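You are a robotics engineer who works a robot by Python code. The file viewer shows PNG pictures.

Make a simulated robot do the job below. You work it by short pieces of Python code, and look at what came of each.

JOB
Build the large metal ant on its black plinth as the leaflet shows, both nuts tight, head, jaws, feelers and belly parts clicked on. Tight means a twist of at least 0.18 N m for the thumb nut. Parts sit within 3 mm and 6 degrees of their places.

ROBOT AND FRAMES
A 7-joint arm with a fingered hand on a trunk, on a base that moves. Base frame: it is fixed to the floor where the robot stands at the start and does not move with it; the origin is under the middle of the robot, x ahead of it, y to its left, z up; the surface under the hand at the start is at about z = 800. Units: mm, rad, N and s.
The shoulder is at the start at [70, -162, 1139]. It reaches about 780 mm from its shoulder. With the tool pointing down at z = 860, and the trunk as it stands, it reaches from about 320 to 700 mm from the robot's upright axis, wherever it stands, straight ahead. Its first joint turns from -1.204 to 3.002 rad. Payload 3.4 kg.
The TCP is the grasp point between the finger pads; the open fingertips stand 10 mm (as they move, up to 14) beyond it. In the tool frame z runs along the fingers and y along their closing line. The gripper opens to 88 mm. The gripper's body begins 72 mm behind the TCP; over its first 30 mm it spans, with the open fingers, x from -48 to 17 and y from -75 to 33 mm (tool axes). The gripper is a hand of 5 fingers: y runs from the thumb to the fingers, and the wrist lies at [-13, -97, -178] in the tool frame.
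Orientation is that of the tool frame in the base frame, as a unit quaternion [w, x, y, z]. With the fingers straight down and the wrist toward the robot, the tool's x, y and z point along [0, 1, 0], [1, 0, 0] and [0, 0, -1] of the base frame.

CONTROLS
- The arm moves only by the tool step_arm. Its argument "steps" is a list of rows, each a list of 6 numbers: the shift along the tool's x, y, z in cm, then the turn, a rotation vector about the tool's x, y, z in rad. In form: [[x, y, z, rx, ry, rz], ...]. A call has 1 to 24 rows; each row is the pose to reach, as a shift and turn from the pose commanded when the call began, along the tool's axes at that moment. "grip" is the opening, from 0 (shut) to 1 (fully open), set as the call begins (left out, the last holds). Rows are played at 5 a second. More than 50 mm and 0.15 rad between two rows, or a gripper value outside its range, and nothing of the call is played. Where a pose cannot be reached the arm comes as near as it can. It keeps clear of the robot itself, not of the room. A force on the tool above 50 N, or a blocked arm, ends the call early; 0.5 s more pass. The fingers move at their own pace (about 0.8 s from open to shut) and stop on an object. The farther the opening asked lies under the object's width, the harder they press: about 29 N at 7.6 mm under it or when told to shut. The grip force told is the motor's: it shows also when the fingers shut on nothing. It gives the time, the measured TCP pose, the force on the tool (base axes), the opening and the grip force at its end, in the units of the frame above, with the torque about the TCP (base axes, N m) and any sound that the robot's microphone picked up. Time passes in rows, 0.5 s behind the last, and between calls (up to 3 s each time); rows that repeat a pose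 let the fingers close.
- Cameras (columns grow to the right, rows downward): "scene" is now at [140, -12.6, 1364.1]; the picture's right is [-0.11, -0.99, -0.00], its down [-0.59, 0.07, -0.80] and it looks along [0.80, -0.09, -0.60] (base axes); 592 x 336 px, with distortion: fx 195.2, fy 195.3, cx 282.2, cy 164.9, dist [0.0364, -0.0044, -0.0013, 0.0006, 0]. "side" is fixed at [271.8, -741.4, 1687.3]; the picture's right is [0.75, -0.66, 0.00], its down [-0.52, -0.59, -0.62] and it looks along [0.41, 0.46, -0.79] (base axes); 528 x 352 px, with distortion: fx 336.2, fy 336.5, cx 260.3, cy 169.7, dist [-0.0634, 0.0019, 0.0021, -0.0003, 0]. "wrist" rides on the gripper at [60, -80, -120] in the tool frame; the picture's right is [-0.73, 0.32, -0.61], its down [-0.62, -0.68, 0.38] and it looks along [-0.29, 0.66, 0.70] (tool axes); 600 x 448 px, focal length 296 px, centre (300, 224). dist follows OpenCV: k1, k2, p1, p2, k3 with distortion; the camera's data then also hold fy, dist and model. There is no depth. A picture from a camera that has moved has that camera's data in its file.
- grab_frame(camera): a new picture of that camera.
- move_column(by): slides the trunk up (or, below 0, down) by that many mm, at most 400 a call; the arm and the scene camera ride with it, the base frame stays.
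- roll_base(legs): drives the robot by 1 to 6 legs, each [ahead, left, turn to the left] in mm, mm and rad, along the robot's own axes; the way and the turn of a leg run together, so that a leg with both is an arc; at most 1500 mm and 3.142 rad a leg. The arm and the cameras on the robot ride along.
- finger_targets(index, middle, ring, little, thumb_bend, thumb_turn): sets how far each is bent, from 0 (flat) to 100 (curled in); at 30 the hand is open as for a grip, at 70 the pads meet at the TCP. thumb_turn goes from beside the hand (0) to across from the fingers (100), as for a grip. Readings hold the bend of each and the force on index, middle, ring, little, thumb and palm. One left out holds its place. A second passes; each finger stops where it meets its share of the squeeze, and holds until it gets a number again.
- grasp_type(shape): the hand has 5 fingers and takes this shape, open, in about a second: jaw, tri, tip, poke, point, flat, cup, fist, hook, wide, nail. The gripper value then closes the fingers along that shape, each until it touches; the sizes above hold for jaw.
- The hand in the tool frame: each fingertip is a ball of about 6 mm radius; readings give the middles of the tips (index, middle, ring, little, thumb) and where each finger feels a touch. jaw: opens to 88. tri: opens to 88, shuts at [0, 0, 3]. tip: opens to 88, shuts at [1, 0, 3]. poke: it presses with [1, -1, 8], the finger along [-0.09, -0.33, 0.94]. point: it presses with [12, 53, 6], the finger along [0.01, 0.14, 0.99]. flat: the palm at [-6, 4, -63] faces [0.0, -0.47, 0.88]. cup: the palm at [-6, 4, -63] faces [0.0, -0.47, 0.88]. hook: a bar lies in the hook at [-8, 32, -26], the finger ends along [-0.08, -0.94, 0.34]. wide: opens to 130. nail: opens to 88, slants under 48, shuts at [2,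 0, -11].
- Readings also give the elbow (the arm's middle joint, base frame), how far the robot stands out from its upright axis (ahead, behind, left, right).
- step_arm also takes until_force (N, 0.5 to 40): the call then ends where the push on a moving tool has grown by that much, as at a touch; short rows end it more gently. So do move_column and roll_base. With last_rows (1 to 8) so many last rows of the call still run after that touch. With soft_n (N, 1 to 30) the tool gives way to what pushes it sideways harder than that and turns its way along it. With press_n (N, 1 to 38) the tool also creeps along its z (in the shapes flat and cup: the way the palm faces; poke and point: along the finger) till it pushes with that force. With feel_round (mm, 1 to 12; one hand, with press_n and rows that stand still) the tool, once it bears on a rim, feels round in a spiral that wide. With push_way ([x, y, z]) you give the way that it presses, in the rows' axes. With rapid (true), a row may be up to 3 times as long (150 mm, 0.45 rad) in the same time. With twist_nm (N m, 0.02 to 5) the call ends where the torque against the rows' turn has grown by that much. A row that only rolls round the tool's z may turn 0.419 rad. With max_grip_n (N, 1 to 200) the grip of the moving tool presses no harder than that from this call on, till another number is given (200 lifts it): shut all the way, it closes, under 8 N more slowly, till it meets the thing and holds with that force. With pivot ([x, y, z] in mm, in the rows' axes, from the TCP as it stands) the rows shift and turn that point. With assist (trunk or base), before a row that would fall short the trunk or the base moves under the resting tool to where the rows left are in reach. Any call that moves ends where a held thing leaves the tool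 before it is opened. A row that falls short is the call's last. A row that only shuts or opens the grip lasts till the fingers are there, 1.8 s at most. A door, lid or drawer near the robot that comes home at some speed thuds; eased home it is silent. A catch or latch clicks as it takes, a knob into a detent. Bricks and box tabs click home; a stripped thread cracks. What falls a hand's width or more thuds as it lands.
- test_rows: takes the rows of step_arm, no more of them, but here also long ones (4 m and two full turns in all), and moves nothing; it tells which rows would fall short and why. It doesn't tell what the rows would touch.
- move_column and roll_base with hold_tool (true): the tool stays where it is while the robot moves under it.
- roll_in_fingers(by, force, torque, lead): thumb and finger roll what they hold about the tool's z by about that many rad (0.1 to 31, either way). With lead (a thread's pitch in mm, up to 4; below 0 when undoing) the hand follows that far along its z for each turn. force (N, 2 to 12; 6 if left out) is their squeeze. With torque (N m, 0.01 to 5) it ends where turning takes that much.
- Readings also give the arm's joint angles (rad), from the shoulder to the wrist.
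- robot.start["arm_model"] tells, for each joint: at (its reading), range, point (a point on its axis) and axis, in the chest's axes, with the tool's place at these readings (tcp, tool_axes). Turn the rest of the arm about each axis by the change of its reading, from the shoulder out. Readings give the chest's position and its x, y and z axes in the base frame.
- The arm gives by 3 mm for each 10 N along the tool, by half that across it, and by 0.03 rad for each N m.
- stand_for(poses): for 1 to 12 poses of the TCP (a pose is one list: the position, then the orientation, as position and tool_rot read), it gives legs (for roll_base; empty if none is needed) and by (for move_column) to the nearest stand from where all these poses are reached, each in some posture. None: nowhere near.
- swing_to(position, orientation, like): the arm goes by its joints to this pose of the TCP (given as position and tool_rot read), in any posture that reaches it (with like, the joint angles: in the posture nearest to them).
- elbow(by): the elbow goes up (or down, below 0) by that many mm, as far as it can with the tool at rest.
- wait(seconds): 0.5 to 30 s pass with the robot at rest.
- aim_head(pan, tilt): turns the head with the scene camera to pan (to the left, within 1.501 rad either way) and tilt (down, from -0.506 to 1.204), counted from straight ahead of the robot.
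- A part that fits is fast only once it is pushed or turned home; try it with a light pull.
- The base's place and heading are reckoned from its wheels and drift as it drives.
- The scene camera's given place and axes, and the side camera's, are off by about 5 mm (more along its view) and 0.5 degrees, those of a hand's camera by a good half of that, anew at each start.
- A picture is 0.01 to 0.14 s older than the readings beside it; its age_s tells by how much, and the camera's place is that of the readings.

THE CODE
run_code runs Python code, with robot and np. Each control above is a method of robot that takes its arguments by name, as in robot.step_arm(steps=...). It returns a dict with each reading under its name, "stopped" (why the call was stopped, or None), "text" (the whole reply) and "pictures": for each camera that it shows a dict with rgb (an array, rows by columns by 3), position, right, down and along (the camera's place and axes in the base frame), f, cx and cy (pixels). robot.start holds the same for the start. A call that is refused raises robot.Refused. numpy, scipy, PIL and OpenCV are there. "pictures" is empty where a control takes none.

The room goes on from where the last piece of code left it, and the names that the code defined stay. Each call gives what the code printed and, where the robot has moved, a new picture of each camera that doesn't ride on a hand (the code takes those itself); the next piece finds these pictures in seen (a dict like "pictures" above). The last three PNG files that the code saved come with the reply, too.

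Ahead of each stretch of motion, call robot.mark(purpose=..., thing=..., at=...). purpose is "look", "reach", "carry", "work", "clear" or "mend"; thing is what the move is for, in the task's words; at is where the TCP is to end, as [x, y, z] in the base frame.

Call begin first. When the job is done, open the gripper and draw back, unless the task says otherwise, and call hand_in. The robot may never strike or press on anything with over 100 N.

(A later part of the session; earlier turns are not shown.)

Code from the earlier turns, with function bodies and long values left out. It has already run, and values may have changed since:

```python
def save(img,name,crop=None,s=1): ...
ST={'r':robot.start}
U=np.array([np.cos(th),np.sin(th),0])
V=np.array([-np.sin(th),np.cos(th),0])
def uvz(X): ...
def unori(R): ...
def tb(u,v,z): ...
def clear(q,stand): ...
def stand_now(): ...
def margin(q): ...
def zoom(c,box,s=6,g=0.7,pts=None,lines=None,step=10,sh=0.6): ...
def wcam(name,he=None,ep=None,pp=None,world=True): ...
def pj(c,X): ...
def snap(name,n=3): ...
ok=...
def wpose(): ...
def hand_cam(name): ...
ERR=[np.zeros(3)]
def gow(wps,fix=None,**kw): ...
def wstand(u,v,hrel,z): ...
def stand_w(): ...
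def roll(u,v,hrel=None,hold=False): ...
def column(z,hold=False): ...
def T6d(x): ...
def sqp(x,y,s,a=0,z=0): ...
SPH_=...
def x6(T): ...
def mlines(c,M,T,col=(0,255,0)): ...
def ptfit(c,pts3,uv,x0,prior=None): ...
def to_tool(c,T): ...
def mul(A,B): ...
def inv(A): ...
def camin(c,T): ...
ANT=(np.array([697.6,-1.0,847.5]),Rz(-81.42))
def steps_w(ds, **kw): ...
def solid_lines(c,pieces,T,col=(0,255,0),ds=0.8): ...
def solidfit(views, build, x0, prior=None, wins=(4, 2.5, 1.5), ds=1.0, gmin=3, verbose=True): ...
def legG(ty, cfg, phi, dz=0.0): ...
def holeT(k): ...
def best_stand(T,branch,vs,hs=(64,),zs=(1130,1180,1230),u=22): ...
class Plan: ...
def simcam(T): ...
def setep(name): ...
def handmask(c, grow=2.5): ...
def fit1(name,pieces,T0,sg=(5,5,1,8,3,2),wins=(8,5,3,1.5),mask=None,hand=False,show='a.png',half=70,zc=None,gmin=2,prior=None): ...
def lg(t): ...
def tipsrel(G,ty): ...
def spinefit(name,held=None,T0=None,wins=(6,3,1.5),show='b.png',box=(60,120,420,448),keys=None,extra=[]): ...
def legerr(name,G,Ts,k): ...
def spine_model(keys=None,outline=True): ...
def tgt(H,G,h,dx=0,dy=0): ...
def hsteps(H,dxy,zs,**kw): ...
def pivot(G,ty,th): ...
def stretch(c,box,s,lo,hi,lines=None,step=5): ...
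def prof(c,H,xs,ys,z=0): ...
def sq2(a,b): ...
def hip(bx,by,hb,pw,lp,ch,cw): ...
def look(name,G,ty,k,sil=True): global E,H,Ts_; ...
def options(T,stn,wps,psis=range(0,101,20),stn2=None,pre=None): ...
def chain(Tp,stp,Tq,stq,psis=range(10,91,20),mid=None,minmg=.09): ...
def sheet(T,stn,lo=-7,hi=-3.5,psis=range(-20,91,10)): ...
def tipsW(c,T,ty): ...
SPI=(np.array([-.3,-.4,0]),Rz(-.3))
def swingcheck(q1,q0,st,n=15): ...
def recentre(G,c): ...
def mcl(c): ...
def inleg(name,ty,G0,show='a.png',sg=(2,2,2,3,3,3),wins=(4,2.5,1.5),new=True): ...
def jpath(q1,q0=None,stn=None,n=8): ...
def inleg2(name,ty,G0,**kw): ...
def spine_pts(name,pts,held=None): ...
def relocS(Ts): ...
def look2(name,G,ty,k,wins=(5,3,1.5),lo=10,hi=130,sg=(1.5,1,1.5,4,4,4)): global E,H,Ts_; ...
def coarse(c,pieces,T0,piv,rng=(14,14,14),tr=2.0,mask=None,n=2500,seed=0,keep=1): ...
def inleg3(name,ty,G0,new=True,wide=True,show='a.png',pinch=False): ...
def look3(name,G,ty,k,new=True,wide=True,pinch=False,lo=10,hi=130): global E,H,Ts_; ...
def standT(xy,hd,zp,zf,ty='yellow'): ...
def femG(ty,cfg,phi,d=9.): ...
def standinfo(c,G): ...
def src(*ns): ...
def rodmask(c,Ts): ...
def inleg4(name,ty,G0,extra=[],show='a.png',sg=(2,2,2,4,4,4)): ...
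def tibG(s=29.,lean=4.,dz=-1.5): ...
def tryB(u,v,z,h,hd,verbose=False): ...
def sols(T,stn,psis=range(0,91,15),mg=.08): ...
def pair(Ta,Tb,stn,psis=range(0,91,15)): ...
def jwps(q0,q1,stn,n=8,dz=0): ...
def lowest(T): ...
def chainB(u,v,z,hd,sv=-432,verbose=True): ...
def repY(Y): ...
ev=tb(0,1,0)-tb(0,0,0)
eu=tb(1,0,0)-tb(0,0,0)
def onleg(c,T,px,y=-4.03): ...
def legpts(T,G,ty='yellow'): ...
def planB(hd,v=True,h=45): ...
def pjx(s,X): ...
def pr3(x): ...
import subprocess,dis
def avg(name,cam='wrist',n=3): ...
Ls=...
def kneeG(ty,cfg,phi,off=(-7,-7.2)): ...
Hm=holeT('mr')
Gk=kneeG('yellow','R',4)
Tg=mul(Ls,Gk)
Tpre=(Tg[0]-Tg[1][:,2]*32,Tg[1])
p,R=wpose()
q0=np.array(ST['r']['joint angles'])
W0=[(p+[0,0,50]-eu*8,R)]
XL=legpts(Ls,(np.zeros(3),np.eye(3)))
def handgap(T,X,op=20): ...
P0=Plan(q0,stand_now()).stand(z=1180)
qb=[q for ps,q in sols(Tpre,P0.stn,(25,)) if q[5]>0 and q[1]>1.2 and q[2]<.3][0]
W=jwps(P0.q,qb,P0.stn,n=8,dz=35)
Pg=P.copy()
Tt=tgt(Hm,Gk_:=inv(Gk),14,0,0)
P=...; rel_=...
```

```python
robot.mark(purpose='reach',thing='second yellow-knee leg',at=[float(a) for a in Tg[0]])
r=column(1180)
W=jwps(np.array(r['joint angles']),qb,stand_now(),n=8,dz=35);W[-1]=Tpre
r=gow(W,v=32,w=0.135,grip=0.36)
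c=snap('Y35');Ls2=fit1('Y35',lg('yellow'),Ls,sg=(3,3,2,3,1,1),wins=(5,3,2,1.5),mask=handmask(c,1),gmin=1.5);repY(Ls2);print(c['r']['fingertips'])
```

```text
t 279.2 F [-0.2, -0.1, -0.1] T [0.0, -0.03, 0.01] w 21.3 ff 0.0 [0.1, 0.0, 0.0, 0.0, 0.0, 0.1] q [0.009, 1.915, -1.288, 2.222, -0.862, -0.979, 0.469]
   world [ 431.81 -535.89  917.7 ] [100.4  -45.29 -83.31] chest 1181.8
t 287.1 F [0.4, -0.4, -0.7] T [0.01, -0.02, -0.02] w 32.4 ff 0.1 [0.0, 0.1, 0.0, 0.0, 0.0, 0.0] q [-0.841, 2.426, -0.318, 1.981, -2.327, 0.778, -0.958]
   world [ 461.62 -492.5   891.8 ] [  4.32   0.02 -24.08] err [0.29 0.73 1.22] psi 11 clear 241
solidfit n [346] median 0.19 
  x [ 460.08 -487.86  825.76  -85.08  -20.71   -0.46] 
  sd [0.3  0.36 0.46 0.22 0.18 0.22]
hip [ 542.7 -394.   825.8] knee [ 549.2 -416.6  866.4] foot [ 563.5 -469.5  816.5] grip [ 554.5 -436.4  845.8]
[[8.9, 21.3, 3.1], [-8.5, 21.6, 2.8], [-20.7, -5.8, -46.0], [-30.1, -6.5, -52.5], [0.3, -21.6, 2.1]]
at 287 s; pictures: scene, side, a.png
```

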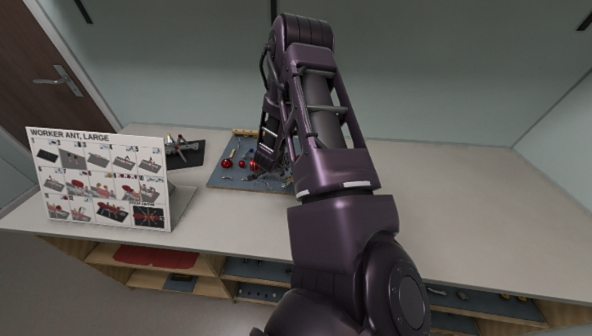

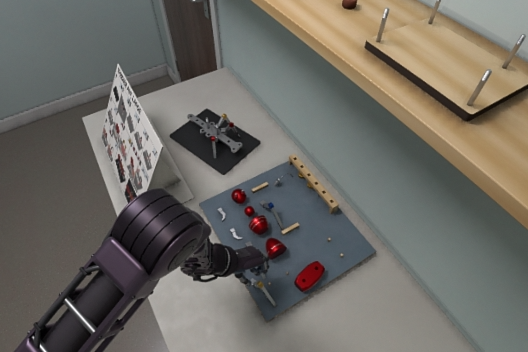

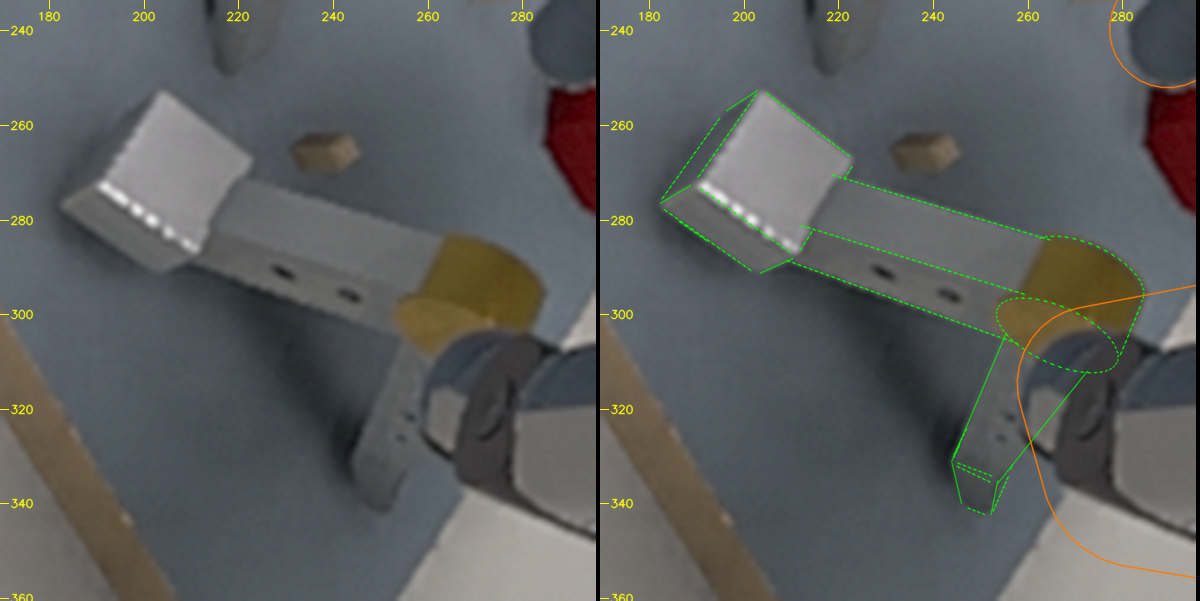

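```python
Ls=Ls2;Tg=mul(Ls,Gk);p,R=wpose();print(Tg[0]-p,unori(Tg[1]))
r=gow([(Tg[0],Tg[1])],v=12,grip=0.27)
c=snap('Y36');Ls2=fit1('Y36',lg('yellow'),Ls,sg=(3,3,2,3,1,1),wins=(3,2,1.5),mask=handmask(c,1),gmin=1.5);repY(Ls2);print(tipsrel(to_tool(c,Ls2),'yellow'))
```

```text
[  0.24 -13.62 -31.93] [  4.75  -0.43 -24.72]
t 288.5 F [0.0, 0.1, 0.8] T [0.01, 0.02, -0.03] w 22.1 ff 0.0 [0.0, 0.0, 0.0, 0.1, 0.0, 0.1] q [-0.916, 2.257, -0.211, 1.936, -2.403, 0.888, -1.03]
   world [ 462.85 -507.28  858.3 ] [  4.74  -0.34 -24.66] err [ 0.98 -1.17 -1.57] psi 19 clear 255
solidfit n [205] median 0.19 
  x [ 461.19 -488.09  825.25  -84.86  -20.61   -0.41] 
  sd [0.39 0.36 0.51 0.46 0.57 0.47]
hip [ 543.8 -394.   825.3] knee [ 550.5 -416.7  865.8] foot [ 564.9 -469.4  815.8] grip [ 555.8 -436.4  845.3]
[[-12.9, 17.6, -10.0], [2.3, 17.3, -7.6], [-6.5, -17.5, -8.4]]
at 288 s; pictures: scene, side, a.png
```

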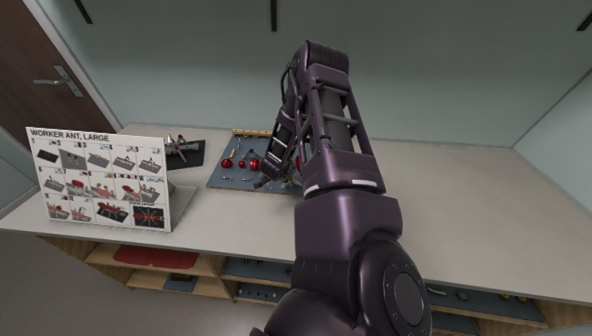

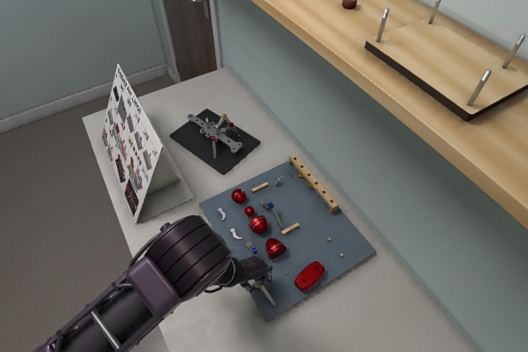

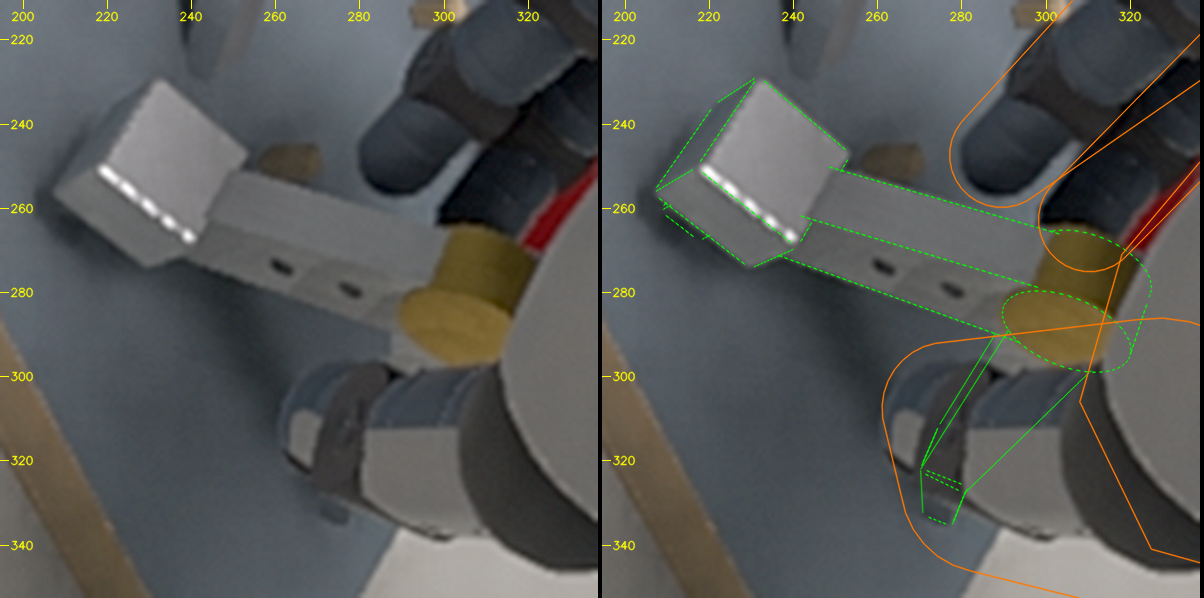

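```python
d=Ls2[1]@np.array([-0.3,0,1.0])
r=steps_w([d]*5,grip=0,max_grip_n=13);print(r['fingertips'])
c=snap('Y37');G=recentre(to_tool(c,Ls2),c);G=inleg3('Y37','yellow',G,new=False);repY(mul((c['tp'],c['tR']),G))
```

```text
t 289.9 F [-0.8, 1.1, -0.2] T [0.0, 0.0, -0.03] w 2.9 ff 12.6 [6.8, 5.4, 0.0, 0.1, 12.2, 0.0] q [-0.915, 2.258, -0.213, 1.936, -2.403, 0.888, -1.03]
   > mean force: [-0.05, -0.16, -0.03]
   > touch: [[6.5, 0.6, 3.9], [-7.6, 3.8, 2.9], -, -, [-1.0, -5.5, 2.3]]
   moved [-2.    0.17  1.2 ] world [ 460.85 -507.12  859.5 ] [  4.74  -0.34 -24.66] clear 256
[[6.6, 5.1, 3.8], [-7.8, 8.3, 2.8], [-21.0, -5.6, -49.7], [-29.1, -6.6, -55.3], [-0.2, -10.0, 1.7]]
coarse [-5.2 -4.8  0.3 -1.5 -1.2  0.1] 2.24 from 1.27
solidfit n [220] median 0.34 
  x [ 28.27  -6.79  23.72 175.93  -0.16 172.4 ] 
  sd [0.14 0.29 0.49 0.34 0.23 0.45]
[[-14.0, 7.6, -8.5], [0.5, 9.6, -7.1], [-8.3, -8.1, -8.4]]
hip [ 536.  -399.4  826.2] knee [ 548.  -417.5  867.8] foot [ 557.2 -475.3  822.5] grip [ 551.2 -439.3  849. ]
at 290 s; pictures: scene, side, a.png
```

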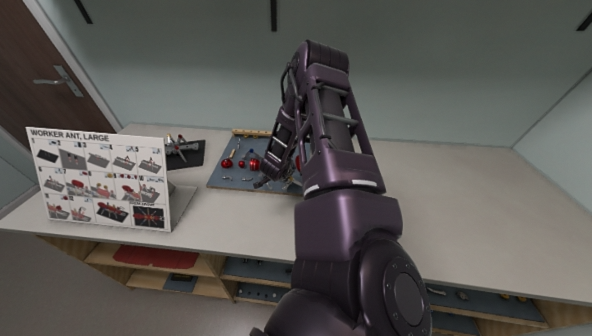

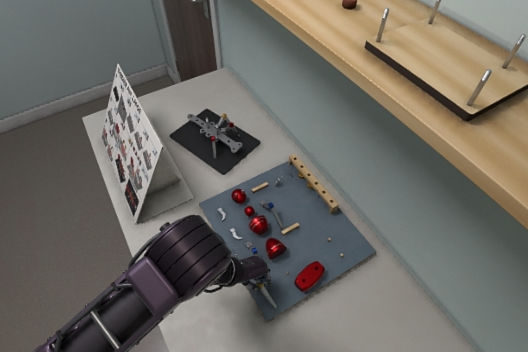

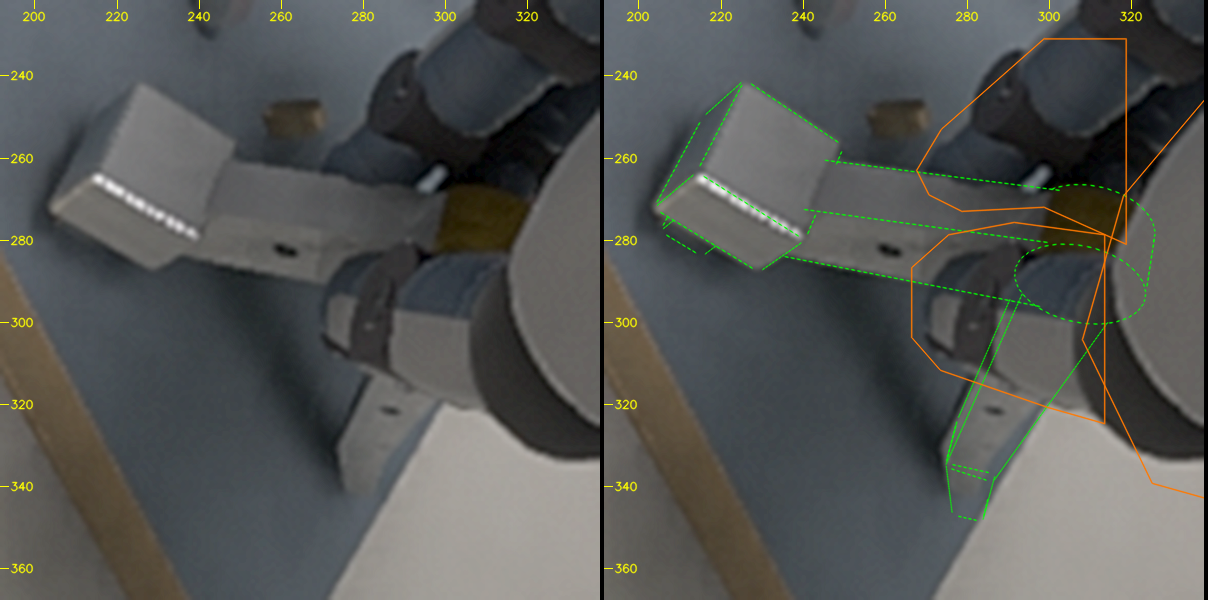

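```python
Tt=tgt(Hm,G,14,0,0);p,R=wpose();V=200;sw=stand_w()
rel_=Tt[0]+[0,0,72]-tb(22,V,0)+tb(sw[0],sw[1],0);print(uvz(rel_),unori(Tt[1]))
P=Plan(np.array(ST['r']['joint angles']),stand_now()).go([(p+[0,0,45],R),(rel_,Tt[1])]);ok=P.o[:,0].all();P.stand(V,u=22).go([Tt])
if ok and P.o[:,0].all():
    robot.mark(purpose='carry',thing='second yellow-knee leg',at=[float(a) for a in Tt[0]])
    r=gow([(p+[0,0,45],R),(rel_,Tt[1])],v=35,w=0.13)
    r=roll(22,V)
    c=snap('Y38');G=inleg3('Y38','yellow',G,new=False);save(zoom(c,(0,0,600,448),1.8,step=50,lines=mlines(c,spine_model(None),mul(ANT,SPI))),'b.png')
```

```text
Traceback (most recent call last):
  File "code247", line 1, in <module>
    Tt=tgt(Hm,G,14,0,0);p,R=wpose();V=200;sw=stand_w()
                                             ~~~~~~~^^
  File "code6", line 3, in uvz
    def uvz(X): X=np.array(X); return np.array([X@U,X@V,X[2]])
                                                    ~^~
ValueError: matmul: Input operand 1 does not have enough dimensions (has 0, gufunc core with signature (n?,k),(k,m?)->(n?,m?) requires 1)
at 290 s; pictures: none, as the robot has not moved
```

```python
V=np.array([-U[1],U[0],0.]);print(U,V,ev)
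import types
def names(co):
    s_=set(co.co_names)
    for k in co.co_consts:
        if isinstance(k,types.CodeType): s_|=names(k)
    return s_
used={}
for k,f_ in list(globals().items()):
    fs_=[f_] if isinstance(f_,types.FunctionType) and f_.__globals__ is globals() else [m for m in vars(f_).values() if isinstance(m,types.FunctionType)] if k=='Plan' else []
    for g_ in fs_:
        for ins_co in [g_.__code__]:
            def gl(co):
                o={i.argval for i in dis.get_instructions(co) if i.opname=='LOAD_GLOBAL'}
                for kk in co.co_consts:
                    if isinstance(kk,types.CodeType): o|=gl(kk)
                return o
            for n in gl(ins_co):
                if n in globals() and not callable(globals()[n]) and not isinstance(globals()[n],types.ModuleType): used.setdefault(n,[]).append(k)
print({k:v[:4] for k,v in used.items() if len(k)<=4})
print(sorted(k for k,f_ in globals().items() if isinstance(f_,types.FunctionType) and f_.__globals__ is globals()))
```

```text
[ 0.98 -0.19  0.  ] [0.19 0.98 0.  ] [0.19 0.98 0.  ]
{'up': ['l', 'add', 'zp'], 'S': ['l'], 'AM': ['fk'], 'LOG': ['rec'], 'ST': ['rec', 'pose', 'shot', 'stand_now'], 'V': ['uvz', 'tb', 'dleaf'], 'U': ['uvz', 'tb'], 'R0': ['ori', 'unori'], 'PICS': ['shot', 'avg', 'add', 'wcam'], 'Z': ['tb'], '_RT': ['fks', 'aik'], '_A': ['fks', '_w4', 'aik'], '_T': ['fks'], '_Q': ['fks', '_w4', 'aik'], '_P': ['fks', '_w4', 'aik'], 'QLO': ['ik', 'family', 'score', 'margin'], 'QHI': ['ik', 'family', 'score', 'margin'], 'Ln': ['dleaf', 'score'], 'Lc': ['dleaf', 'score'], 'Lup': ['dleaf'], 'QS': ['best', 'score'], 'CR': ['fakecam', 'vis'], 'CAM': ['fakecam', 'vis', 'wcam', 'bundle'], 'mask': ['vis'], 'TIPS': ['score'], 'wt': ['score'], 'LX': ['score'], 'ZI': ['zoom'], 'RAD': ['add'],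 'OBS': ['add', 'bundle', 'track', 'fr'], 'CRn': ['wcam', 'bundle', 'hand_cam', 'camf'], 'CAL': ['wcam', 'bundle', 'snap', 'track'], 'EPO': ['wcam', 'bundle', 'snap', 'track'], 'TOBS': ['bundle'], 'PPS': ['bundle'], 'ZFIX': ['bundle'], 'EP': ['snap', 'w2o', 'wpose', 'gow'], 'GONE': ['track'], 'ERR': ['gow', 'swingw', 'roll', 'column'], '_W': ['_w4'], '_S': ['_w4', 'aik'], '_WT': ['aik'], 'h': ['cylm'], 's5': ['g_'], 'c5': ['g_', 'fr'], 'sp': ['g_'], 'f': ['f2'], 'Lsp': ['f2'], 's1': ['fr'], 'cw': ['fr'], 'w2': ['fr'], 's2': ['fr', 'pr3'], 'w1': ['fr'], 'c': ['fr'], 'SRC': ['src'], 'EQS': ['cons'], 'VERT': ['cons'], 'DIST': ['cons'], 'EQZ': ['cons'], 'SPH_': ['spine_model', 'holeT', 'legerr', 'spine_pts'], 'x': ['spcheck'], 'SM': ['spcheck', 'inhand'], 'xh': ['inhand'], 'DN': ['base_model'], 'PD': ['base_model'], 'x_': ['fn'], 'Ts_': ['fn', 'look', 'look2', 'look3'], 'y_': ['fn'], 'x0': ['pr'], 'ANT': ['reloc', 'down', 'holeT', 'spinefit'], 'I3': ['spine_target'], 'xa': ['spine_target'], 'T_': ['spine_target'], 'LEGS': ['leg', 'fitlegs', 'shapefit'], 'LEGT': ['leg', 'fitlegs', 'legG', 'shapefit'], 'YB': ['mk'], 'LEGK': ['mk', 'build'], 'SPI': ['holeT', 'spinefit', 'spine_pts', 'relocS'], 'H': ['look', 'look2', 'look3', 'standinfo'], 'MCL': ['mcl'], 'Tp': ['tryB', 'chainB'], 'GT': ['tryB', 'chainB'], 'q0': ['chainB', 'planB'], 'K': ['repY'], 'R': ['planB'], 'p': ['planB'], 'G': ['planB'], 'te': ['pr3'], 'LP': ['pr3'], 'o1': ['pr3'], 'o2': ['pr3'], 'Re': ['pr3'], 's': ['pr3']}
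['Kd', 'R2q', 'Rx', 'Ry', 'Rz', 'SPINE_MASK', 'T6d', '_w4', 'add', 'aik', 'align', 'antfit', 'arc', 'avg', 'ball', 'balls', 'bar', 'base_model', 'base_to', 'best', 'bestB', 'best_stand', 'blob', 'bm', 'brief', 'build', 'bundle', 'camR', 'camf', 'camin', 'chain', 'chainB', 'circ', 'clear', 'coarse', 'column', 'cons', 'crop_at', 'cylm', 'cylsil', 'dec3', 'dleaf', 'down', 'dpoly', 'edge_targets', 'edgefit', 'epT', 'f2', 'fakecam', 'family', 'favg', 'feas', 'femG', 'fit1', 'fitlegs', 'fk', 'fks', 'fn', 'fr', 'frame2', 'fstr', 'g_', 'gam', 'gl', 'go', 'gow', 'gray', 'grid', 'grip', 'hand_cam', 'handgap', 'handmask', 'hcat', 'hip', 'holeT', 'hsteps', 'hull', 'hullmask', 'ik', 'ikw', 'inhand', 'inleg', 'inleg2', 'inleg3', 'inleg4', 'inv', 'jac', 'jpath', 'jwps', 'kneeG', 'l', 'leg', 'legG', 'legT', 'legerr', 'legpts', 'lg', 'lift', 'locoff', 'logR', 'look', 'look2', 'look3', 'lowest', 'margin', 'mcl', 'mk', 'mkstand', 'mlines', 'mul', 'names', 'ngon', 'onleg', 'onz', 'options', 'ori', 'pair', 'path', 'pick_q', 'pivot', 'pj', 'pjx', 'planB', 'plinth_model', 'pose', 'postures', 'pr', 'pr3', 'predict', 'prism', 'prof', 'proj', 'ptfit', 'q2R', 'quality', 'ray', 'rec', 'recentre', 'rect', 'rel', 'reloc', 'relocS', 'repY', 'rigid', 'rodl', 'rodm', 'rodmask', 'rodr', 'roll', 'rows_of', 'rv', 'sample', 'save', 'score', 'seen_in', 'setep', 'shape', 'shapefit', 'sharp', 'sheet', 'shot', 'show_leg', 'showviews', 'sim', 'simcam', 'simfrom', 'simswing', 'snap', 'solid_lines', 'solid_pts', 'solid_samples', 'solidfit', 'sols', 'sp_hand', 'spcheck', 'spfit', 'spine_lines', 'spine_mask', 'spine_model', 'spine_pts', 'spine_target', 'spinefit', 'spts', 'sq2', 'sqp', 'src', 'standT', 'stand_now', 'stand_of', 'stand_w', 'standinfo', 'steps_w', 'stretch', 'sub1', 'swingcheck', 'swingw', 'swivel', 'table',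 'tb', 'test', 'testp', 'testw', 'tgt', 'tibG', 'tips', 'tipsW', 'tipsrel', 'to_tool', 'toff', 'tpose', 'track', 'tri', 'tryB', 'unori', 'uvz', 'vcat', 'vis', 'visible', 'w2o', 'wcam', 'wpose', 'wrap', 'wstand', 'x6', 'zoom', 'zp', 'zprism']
at 290 s; pictures: none, as the robot has not moved
```

```python
Tt=tgt(Hm,G,14,0,0);p,R=wpose();sv=200;sw=stand_w()
rel_=Tt[0]+[0,0,72]-tb(22,sv,0)+tb(sw[0],sw[1],0);print(uvz(rel_),unori(Tt[1]))
P=Plan(np.array(ST['r']['joint angles']),stand_now()).go([(p+[0,0,45],R),(rel_,Tt[1])]);ok=P.o[:,0].all();P.stand(sv,u=22).go([Tt])
if ok and P.o[:,0].all() and P.o[:,1].min()>30:
    robot.mark(purpose='carry',thing='second yellow-knee leg',at=[float(a) for a in Tt[0]])
    r=gow([(p+[0,0,45],R),(rel_,Tt[1])],v=35,w=0.13)
    r=roll(22,sv)
    c=snap('Y38');G=inleg3('Y38','yellow',G,new=False);save(zoom(c,(0,0,600,448),1.8,step=50,lines=mlines(c,spine_model(None),mul(ANT,SPI))),'b.png')
```

```text
[ 562.18 -584.22  957.72] [-85.83   7.59   0.38]
go       ok clr 255 mg 0.25 |q6| 0.86 [-0.31  2.2  -0.74  1.79 -1.55  1.11 -0.56] psi 21 clr 373 [ 562. -584.  958.] [-86.   8.   0.]
stand    ok clr  50 mg 0.31 |q6| 1.11 [-0.31  2.2  -0.74  1.79 -1.55  1.11 -0.56] psi 21 clr 80 [638. 111. 958.] [-86.   8.   0.]
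go       ok clr  51 mg 0.30 |q6| 1.10 [-0.51  2.01 -0.58  1.7  -1.68  1.11 -0.44] psi 24 clr 51 [638. 111. 886.] [-86.   8.   0.]
t 293.7 F [0.1, 0.0, -0.6] T [-0.01, -0.01, 0.02] w 3.1 ff 12.9 [7.4, 5.5, 0.0, 0.0, 13.1, 0.1] q [-0.3, 2.197, -0.737, 1.801, -1.555, 1.127, -0.541]
   > touch: [[7.6, 2.0, 4.0], [-8.5, 4.0, 3.2], -, -, [0.2, -5.2, 1.7]]
   world [ 445.3  -679.09  958.9 ] [-86.24   7.81   0.38] err [ 1.36 -0.67  1.18] psi 22 clear 371
t 298.1 F [0.6, -0.4, -0.3] T [0.01, 0.0, 0.02] w 2.3 ff 12.8 [7.8, 6.1, 0.0, 0.1, 14.2, 0.0] q [-0.3, 2.197, -0.735, 1.801, -1.557, 1.129, -0.541]
   > touch: [[9.3, -1.0, 1.8], [-8.3, 5.9, 3.3], -, -, [-0.3, -7.2, 2.0]]
stand uv [  20.54  170.27 1179.7 ] hrel 63.06834247495725 elbow [472.5, 18.0, 1331.2]
   world [636.09 -27.15 957.4 ] [630.07  91.42 957.4 ] [-85.65   7.92   0.22] stand [  13.99  174.16   63.99 1179.7 ]
coarse [ 2.6  7.7 11.1  0.3 -1.1  1.7] 2.04 from 1.26
solidfit n [223] median 0.18 
  x [ 30.49 -13.26  19.16 163.94  -9.14 175.88] 
  sd [0.13 0.26 0.5  0.23 0.17 0.31]
[[-15.6, 7.6, -8.7], [2.3, 9.0, -6.2], [-9.3, -7.9, -8.2]]
at 298 s; pictures: scene, side, a.png, b.png
```

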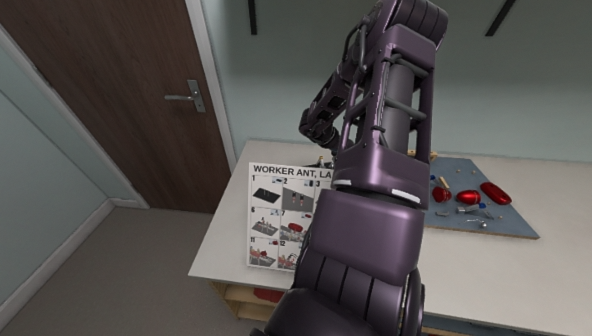

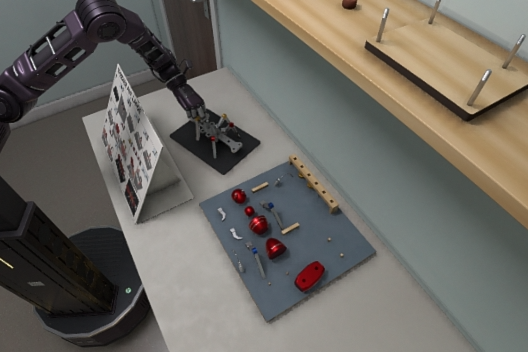

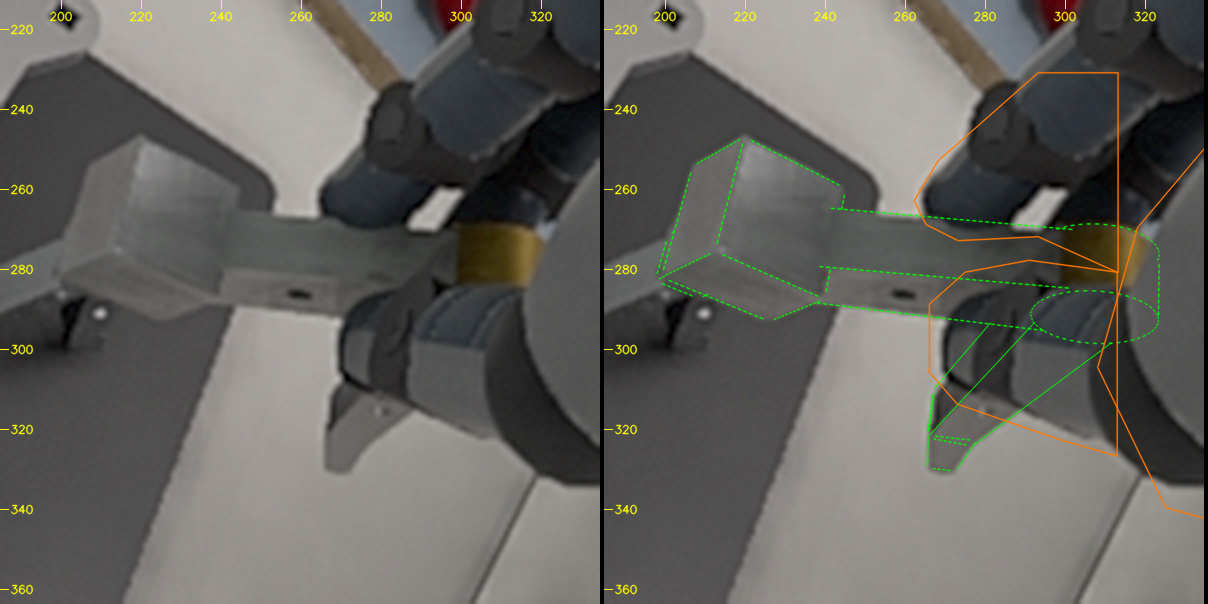

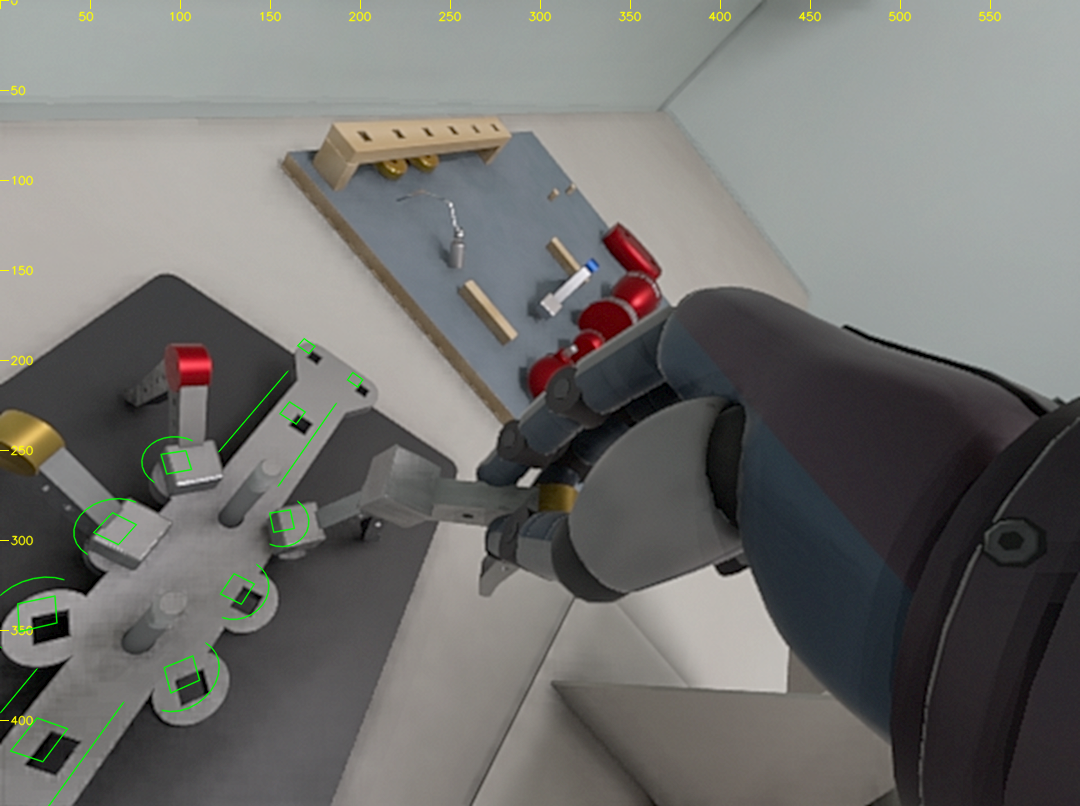

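```python
def spinit(c,obs,T0=None):
    T0=mul(ANT,SPI) if T0 is None else T0;x0=x6(T0)
    return T6d(ptfit(c,[np.r_[SPH_[k],0] for k in obs],np.array(list(obs.values()),float),x0,lambda x:[(x[2]-847)/1,x[4]/.3,x[5]/.3]))
T0=spinit(c,dict(mr=(137,333),hr=(106,381),hl=(28,348),b1=(28,418),head=(167,235),jl=(174,198),jr=(201,216)))
Ts_=spinefit('Y38',(lg('yellow'),G),T0,wins=(3,2,1.5),box=(0,150,330,448));relocS(Ts_)
Ts_=spinefit('Y38',(lg('yellow'),G),mul(ANT,SPI),wins=(3,2,1.5),box=(0,150,330,448));H,L,E=legerr('Y38',G,Ts_,'mr');print(stand_w())
Tt=tgt(H,G,16,0.5,0);print(uvz(Tt[0]),unori(Tt[1]));P=Plan(np.array(ST['r']['joint angles']),stand_now()).go([(Tt[0]+[0,0,25],Tt[1]),Tt]).go([tgt(H,G,0)])
print(camin(simcam(Tt),H))
```

```text
ptfit [691.82   0.25 846.52 -82.17   0.09  -0.07] rms 0.3070533625997666
edgefit n 500 median 0.20 x [691.64   0.29 846.68 -82.16   0.42   0.03] sd [0.03 0.08 0.27 0.04 0.16 0.32]
epoch 11 [ 6.97 13.28] 1.36
edgefit n 502 median 0.20 x [697.16  -0.76 846.67 -81.72   0.42   0.02] sd [0.03 0.08 0.27 0.04 0.16 0.31]
leg in hole frame [ 5.7  10.33 90.13 13.72  6.97  4.01] peg tip [ 4.13 10.79 78.55]
[  19.28  169.03   64.43 1179.7 ]
[637.01 109.1  887.03] [-97.66   6.08  -7.75]
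go       ok clr  71 mg 0.10 |q6| 1.14 [-0.76  1.99 -0.28  1.42 -1.34  1.31 -0.65] psi 28 clr 72 [637. 109. 887.] [-98.   6.  -8.]
go       ok clr  66 mg 0.11 |q6| 1.29 [-0.86  1.97 -0.2   1.38 -1.34  1.29 -0.65] psi 27 clr 66 [637. 109. 871.] [-98.   6.  -8.]
[-67.63 -66.77 142.23]
at 298 s; pictures: b.png
```

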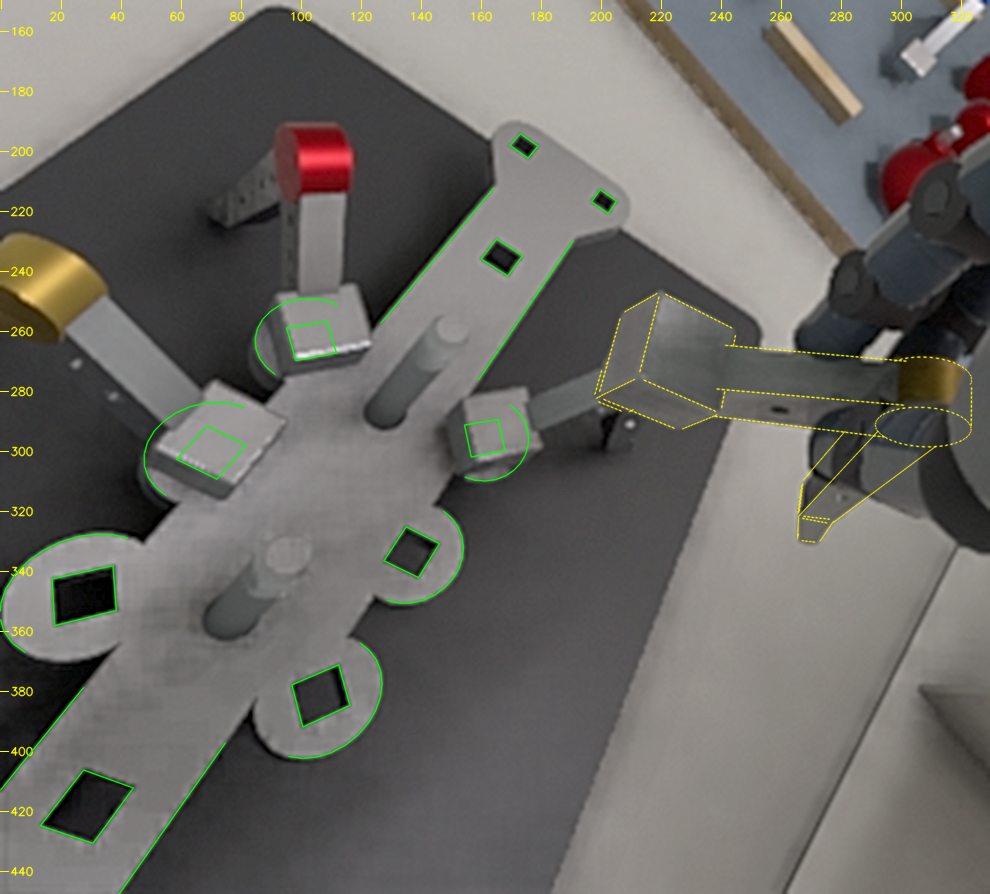

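```python
Tf=tgt(H,G,6);sn=stand_now()
for v in (169,230,280):
    print(v,[(ps,round(margin(q),2),round(q[5],2),round(clear(q,wstand(19,v,64.4,1180)))) for ps,q in sols(Tf,wstand(19,v,64.4,1180),(0,10,20,30),mg=.02) if q[5]>0 and q[1]>1.2 and q[0]<1])
P=Plan(np.array(ST['r']['joint angles']),sn).elbow(8).go([(Tt[0]+[0,0,25],Tt[1]),Tt]).go([tgt(H,G,0)])
```

```text
169 [(0, 0.14, np.float64(1.0), 71), (10, 0.21, np.float64(1.1), 71), (20, 0.21, np.float64(1.21), 70), (30, 0.09, np.float64(1.32), 67)]
230 [(0, 0.27, np.float64(0.93), 73), (10, 0.37, np.float64(1.04), 72), (20, 0.26, np.float64(1.16), 69), (30, 0.14, np.float64(1.28), 65)]
280 [(0, 0.39, np.float64(0.89), 72), (10, 0.41, np.float64(1.0), 70), (20, 0.3, np.float64(1.12), 66), (30, 0.17, np.float64(1.24), 61)]
elb+13   ok clr  70 mg 0.24 |q6| 0.92 [-0.49  2.33 -0.76  1.8  -1.41  0.92 -0.56] psi 8 clr 70 [633.  86. 960.] [-86.   8.   1.]
go       ok clr  71 mg 0.24 |q6| 0.93 [-0.85  2.11 -0.37  1.42 -1.17  1.17 -0.7 ] psi 16 clr 75 [637. 109. 887.] [-98.   6.  -8.]
go       ok clr  68 mg 0.22 |q6| 1.15 [-0.93  2.09 -0.31  1.38 -1.17  1.15 -0.69] psi 15 clr 68 [637. 109. 871.] [-98.   6.  -8.]
at 298 s; pictures: none, as the robot has not moved
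```

```python
Tt=tgt(H,G,19,0.5,0)
r=gow([(Tt[0]+[0,0,25],Tt[1]),Tt],v=25,w=0.08)
def look4(name,G,ty,k,new=True,wide=True,lo=10,hi=150,show2=True):
    global Ts_,H,E,L
    c=snap(name) if new else wcam(name);Ts_=spinefit(name,(lg(ty),G),Ts_,wins=(5,3,1.5),show=None);ex=rodmask(c,Ts_)
    if wide: G=coarse(hand_cam(name),lg(ty),G,[0,0,3],mask=[mcl(c)[0],handmask(c)[0],handmask(c)[4],mcl(c)[1]]+ex,tr=[2,2.5,1.5],rng=(8,8,10),n=1500)
    G=inleg4(name,ty,G,ex);H,L,E=legerr(name,G,Ts_,k);print('cam',camin(c,H).round(),[c['r']['fingertips'][i] for i in (0,1,4)])
    uv=pj(c,H[0])
    if show2: save(stretch(c,(uv[0]-25,uv[1]-35,uv[0]+55,uv[1]+25),12,lo,hi,lines=[(pj(c,sqp(0,0,8.1)@H[1].T+H[0]),(255,0,0))]+solid_lines(c,lg(ty),L)),'b.png')
    return G
G=look4('Y39',G,'yellow','mr')
```

```text
t 299.9 F [0.1, -1.0, -1.2] T [0.01, -0.02, -0.02] w 1.7 ff 13.0 [9.3, 5.3, 0.0, 0.0, 14.6, 0.1] q [-0.775, 2.096, -0.41, 1.449, -1.201, 1.18, -0.682]
   > touch: [[10.1, -1.3, 3.0], [-7.9, 3.0, 3.5], -, -, [1.3, -7.7, 2.9]]
   world [648.35 -12.57 891.7 ] [-97.79   6.15  -7.69] err [ 2.12 -1.54  1.67] psi 17 clear 78
edgefit n 455 median 0.19 x [699.54  -1.85 847.52 -81.86   0.18  -0.2 ] sd [0.05 0.07 0.19 0.04 0.1  0.24]
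coarse [ 4.8  0.3 -5.7  0.7 -1.8 -0.5] 2.17 from 1.57
solidfit n [220] median 0.22 
  x [ 32.33 -10.03  20.3  169.19  -8.37 178.68] 
  sd [0.13 0.3  0.54 0.27 0.19 0.34]
[[-15.2, 7.3, -8.2], [3.2, 8.3, -6.6], [-8.8, -7.3, -8.0]]
leg in hole frame [ 0.15  4.29 18.74 -5.21 -0.12  3.45] peg tip [0.23 4.99 7.06]
cam [-67. -66. 146.] [[10.1, 2.1, 2.4], [-7.8, 6.6, 3.5], [1.1, -11.0, 2.8]]
at 300 s; pictures: scene, side, a.png, b.png
```

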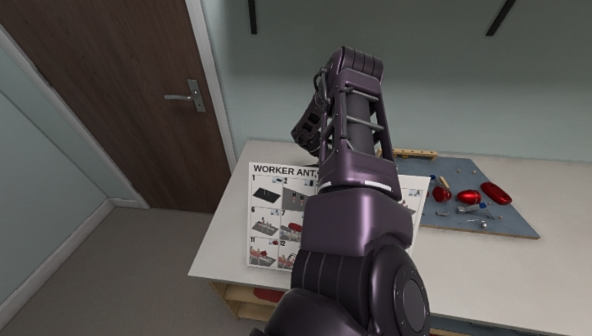

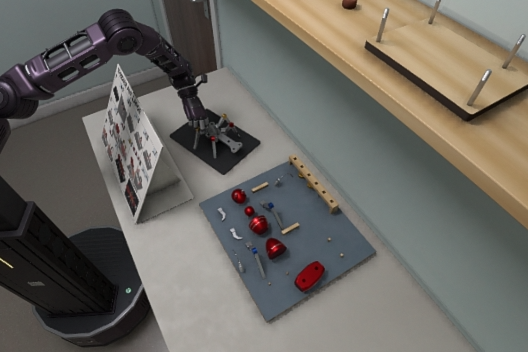

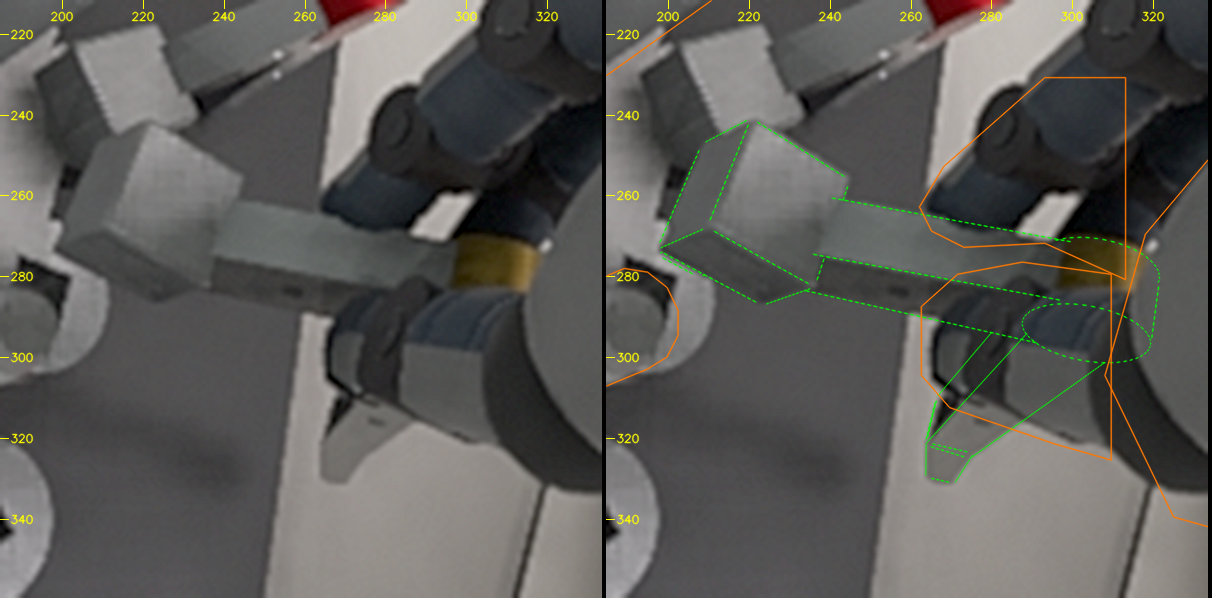

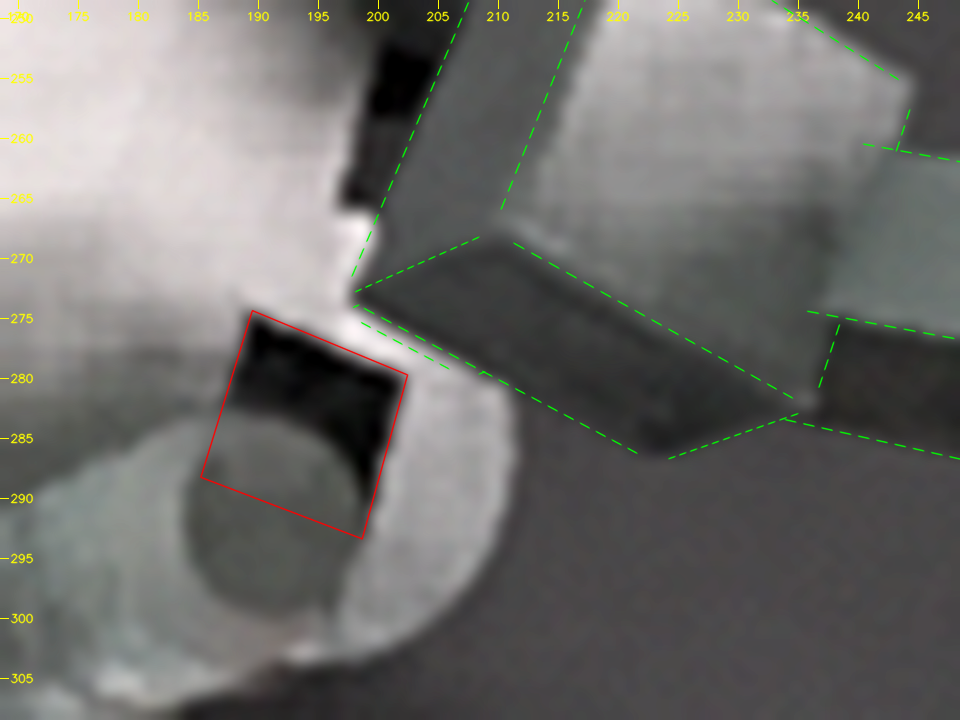

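```python
Tt=tgt(H,G,13.6,0.4,0.0);ERR[0]=np.zeros(3)
r=gow([Tt],v=10,w=0.06)
G=look4('Y40',G,'yellow','mr')
```

```text
t 300.9 F [-0.8, -0.3, -0.2] T [0.04, 0.0, 0.03] w 1.7 ff 12.8 [9.5, 5.2, 0.0, 0.0, 14.6, 0.0] q [-0.702, 2.084, -0.469, 1.506, -1.255, 1.098, -0.721]
   > touch: [[9.9, -1.3, 2.7], [-7.9, 3.0, 2.6], -, -, [2.5, -8.6, 2.7]]
   world [647.61 -10.89 886.3 ] [-92.71   2.7   -7.94] err [-0.4   1.7  -0.05] psi 18 clear 75
edgefit n 465 median 0.17 x [699.23  -0.76 847.2  -81.85   0.13  -0.17] sd [0.04 0.06 0.17 0.03 0.09 0.23]
coarse [-3.9  2.4 -2.1 -0.2  0.2  1.3] 2.02 from 1.93
solidfit n [203] median 0.33 
  x [ 32.51 -10.46  19.02 170.14 -10.96 176.19] 
  sd [0.12 0.31 0.52 0.31 0.19 0.41]
[[-15.8, 7.1, -8.2], [2.5, 8.3, -5.7], [-9.2, -7.4, -8.3]]
leg in hole frame [-0.13 -0.94 15.24 -1.02  2.85 -2.38] peg tip [-0.72 -1.42  3.57]
cam [-59. -68. 146.] [[10.1, 2.1, 2.4], [-7.8, 6.6, 3.5], [1.1, -11.0, 2.8]]
at 301 s; pictures: scene, side, a.png, b.png
```

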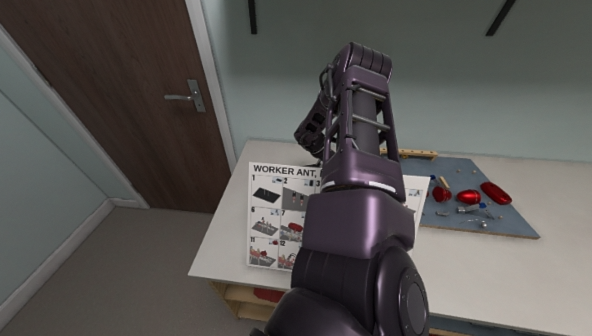

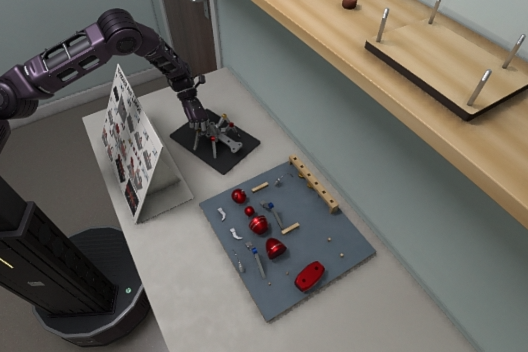

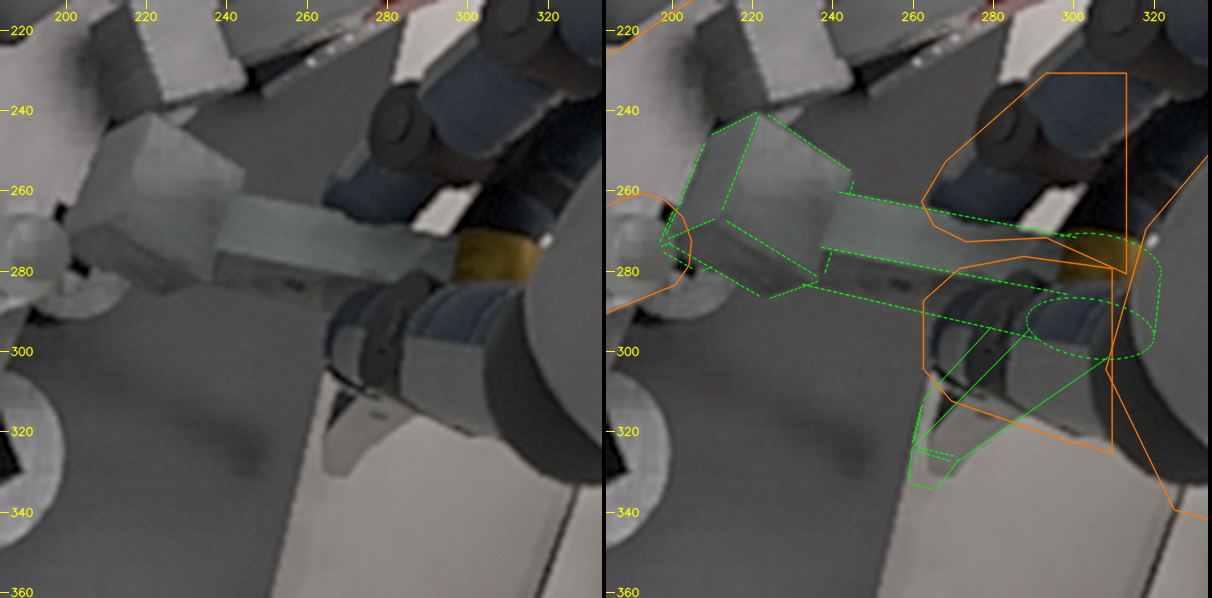

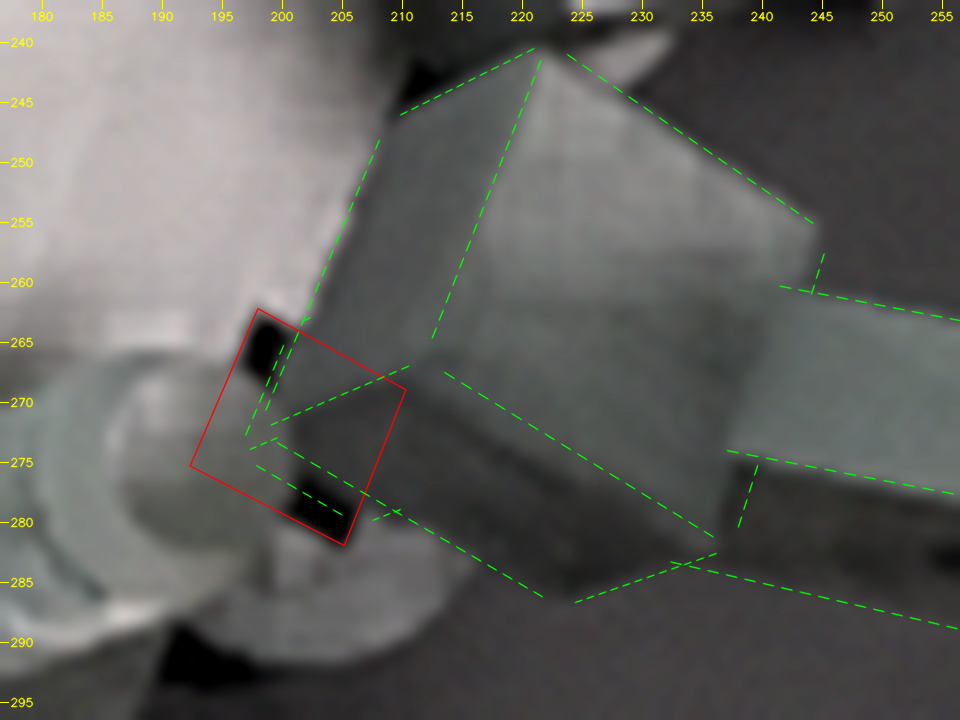

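```python
def inlegN(names,ty,G0,wins=(2,1.5,1.2),show='a.png'):
    vs=[]
    for n in names:
        c=wcam(n);vs.append((hand_cam(n),[mcl(c)[0],handmask(c)[0],handmask(c)[4],mcl(c)[1]]+rodmask(c,Ts_)))
    t=np.array(c['r']['fingertips'])[[0,1,4]];x0=x6(G0)
    def pr(x):
        G=T6d(x);y=(t-G[0])@G[1][:,1];return np.r_[(x-x0)/[2,2,2,4,4,4],(((y[0]+y[1])/2)+y[2]-0.3*np.sign(y[0]))/.5]
    G=T6d(solidfit(vs,lambda x:[(lg(ty),T6d(x))]*len(vs),x0,pr,wins=wins,gmin=2));print(tipsrel(G,ty))
    h=vs[-1][0];uv=pj(h,np.vstack([p_['V'] for p_ in lg(ty)])@G[1].T+G[0]);b=(*(uv.min(0)-10),*(uv.max(0)+10))
    if show: save(zoom(h,b,7,step=20,lines=solid_lines(h,lg(ty),G)),show)
    return G
G=inlegN(['Y39','Y40'],'yellow',T6d([32.33,-10.03,20.3,169.19,-8.37,178.68]));H,L,E=legerr('Y40',G,Ts_,'mr')
```

```text
solidfit n [212, 200] median 0.20 
  x [ 32.31  -9.73  20.6  169.56  -8.27 178.9 ] 
  sd [0.11 0.25 0.46 0.22 0.15 0.25]
[[-15.3, 7.2, -8.0], [3.1, 8.3, -6.4], [-8.9, -7.3, -7.8]]
leg in hole frame [ 0.43 -0.23 13.74 -0.52  0.15  0.25] peg tip [ 0.4  -0.18  2.04]
at 301 s; pictures: a.png
```

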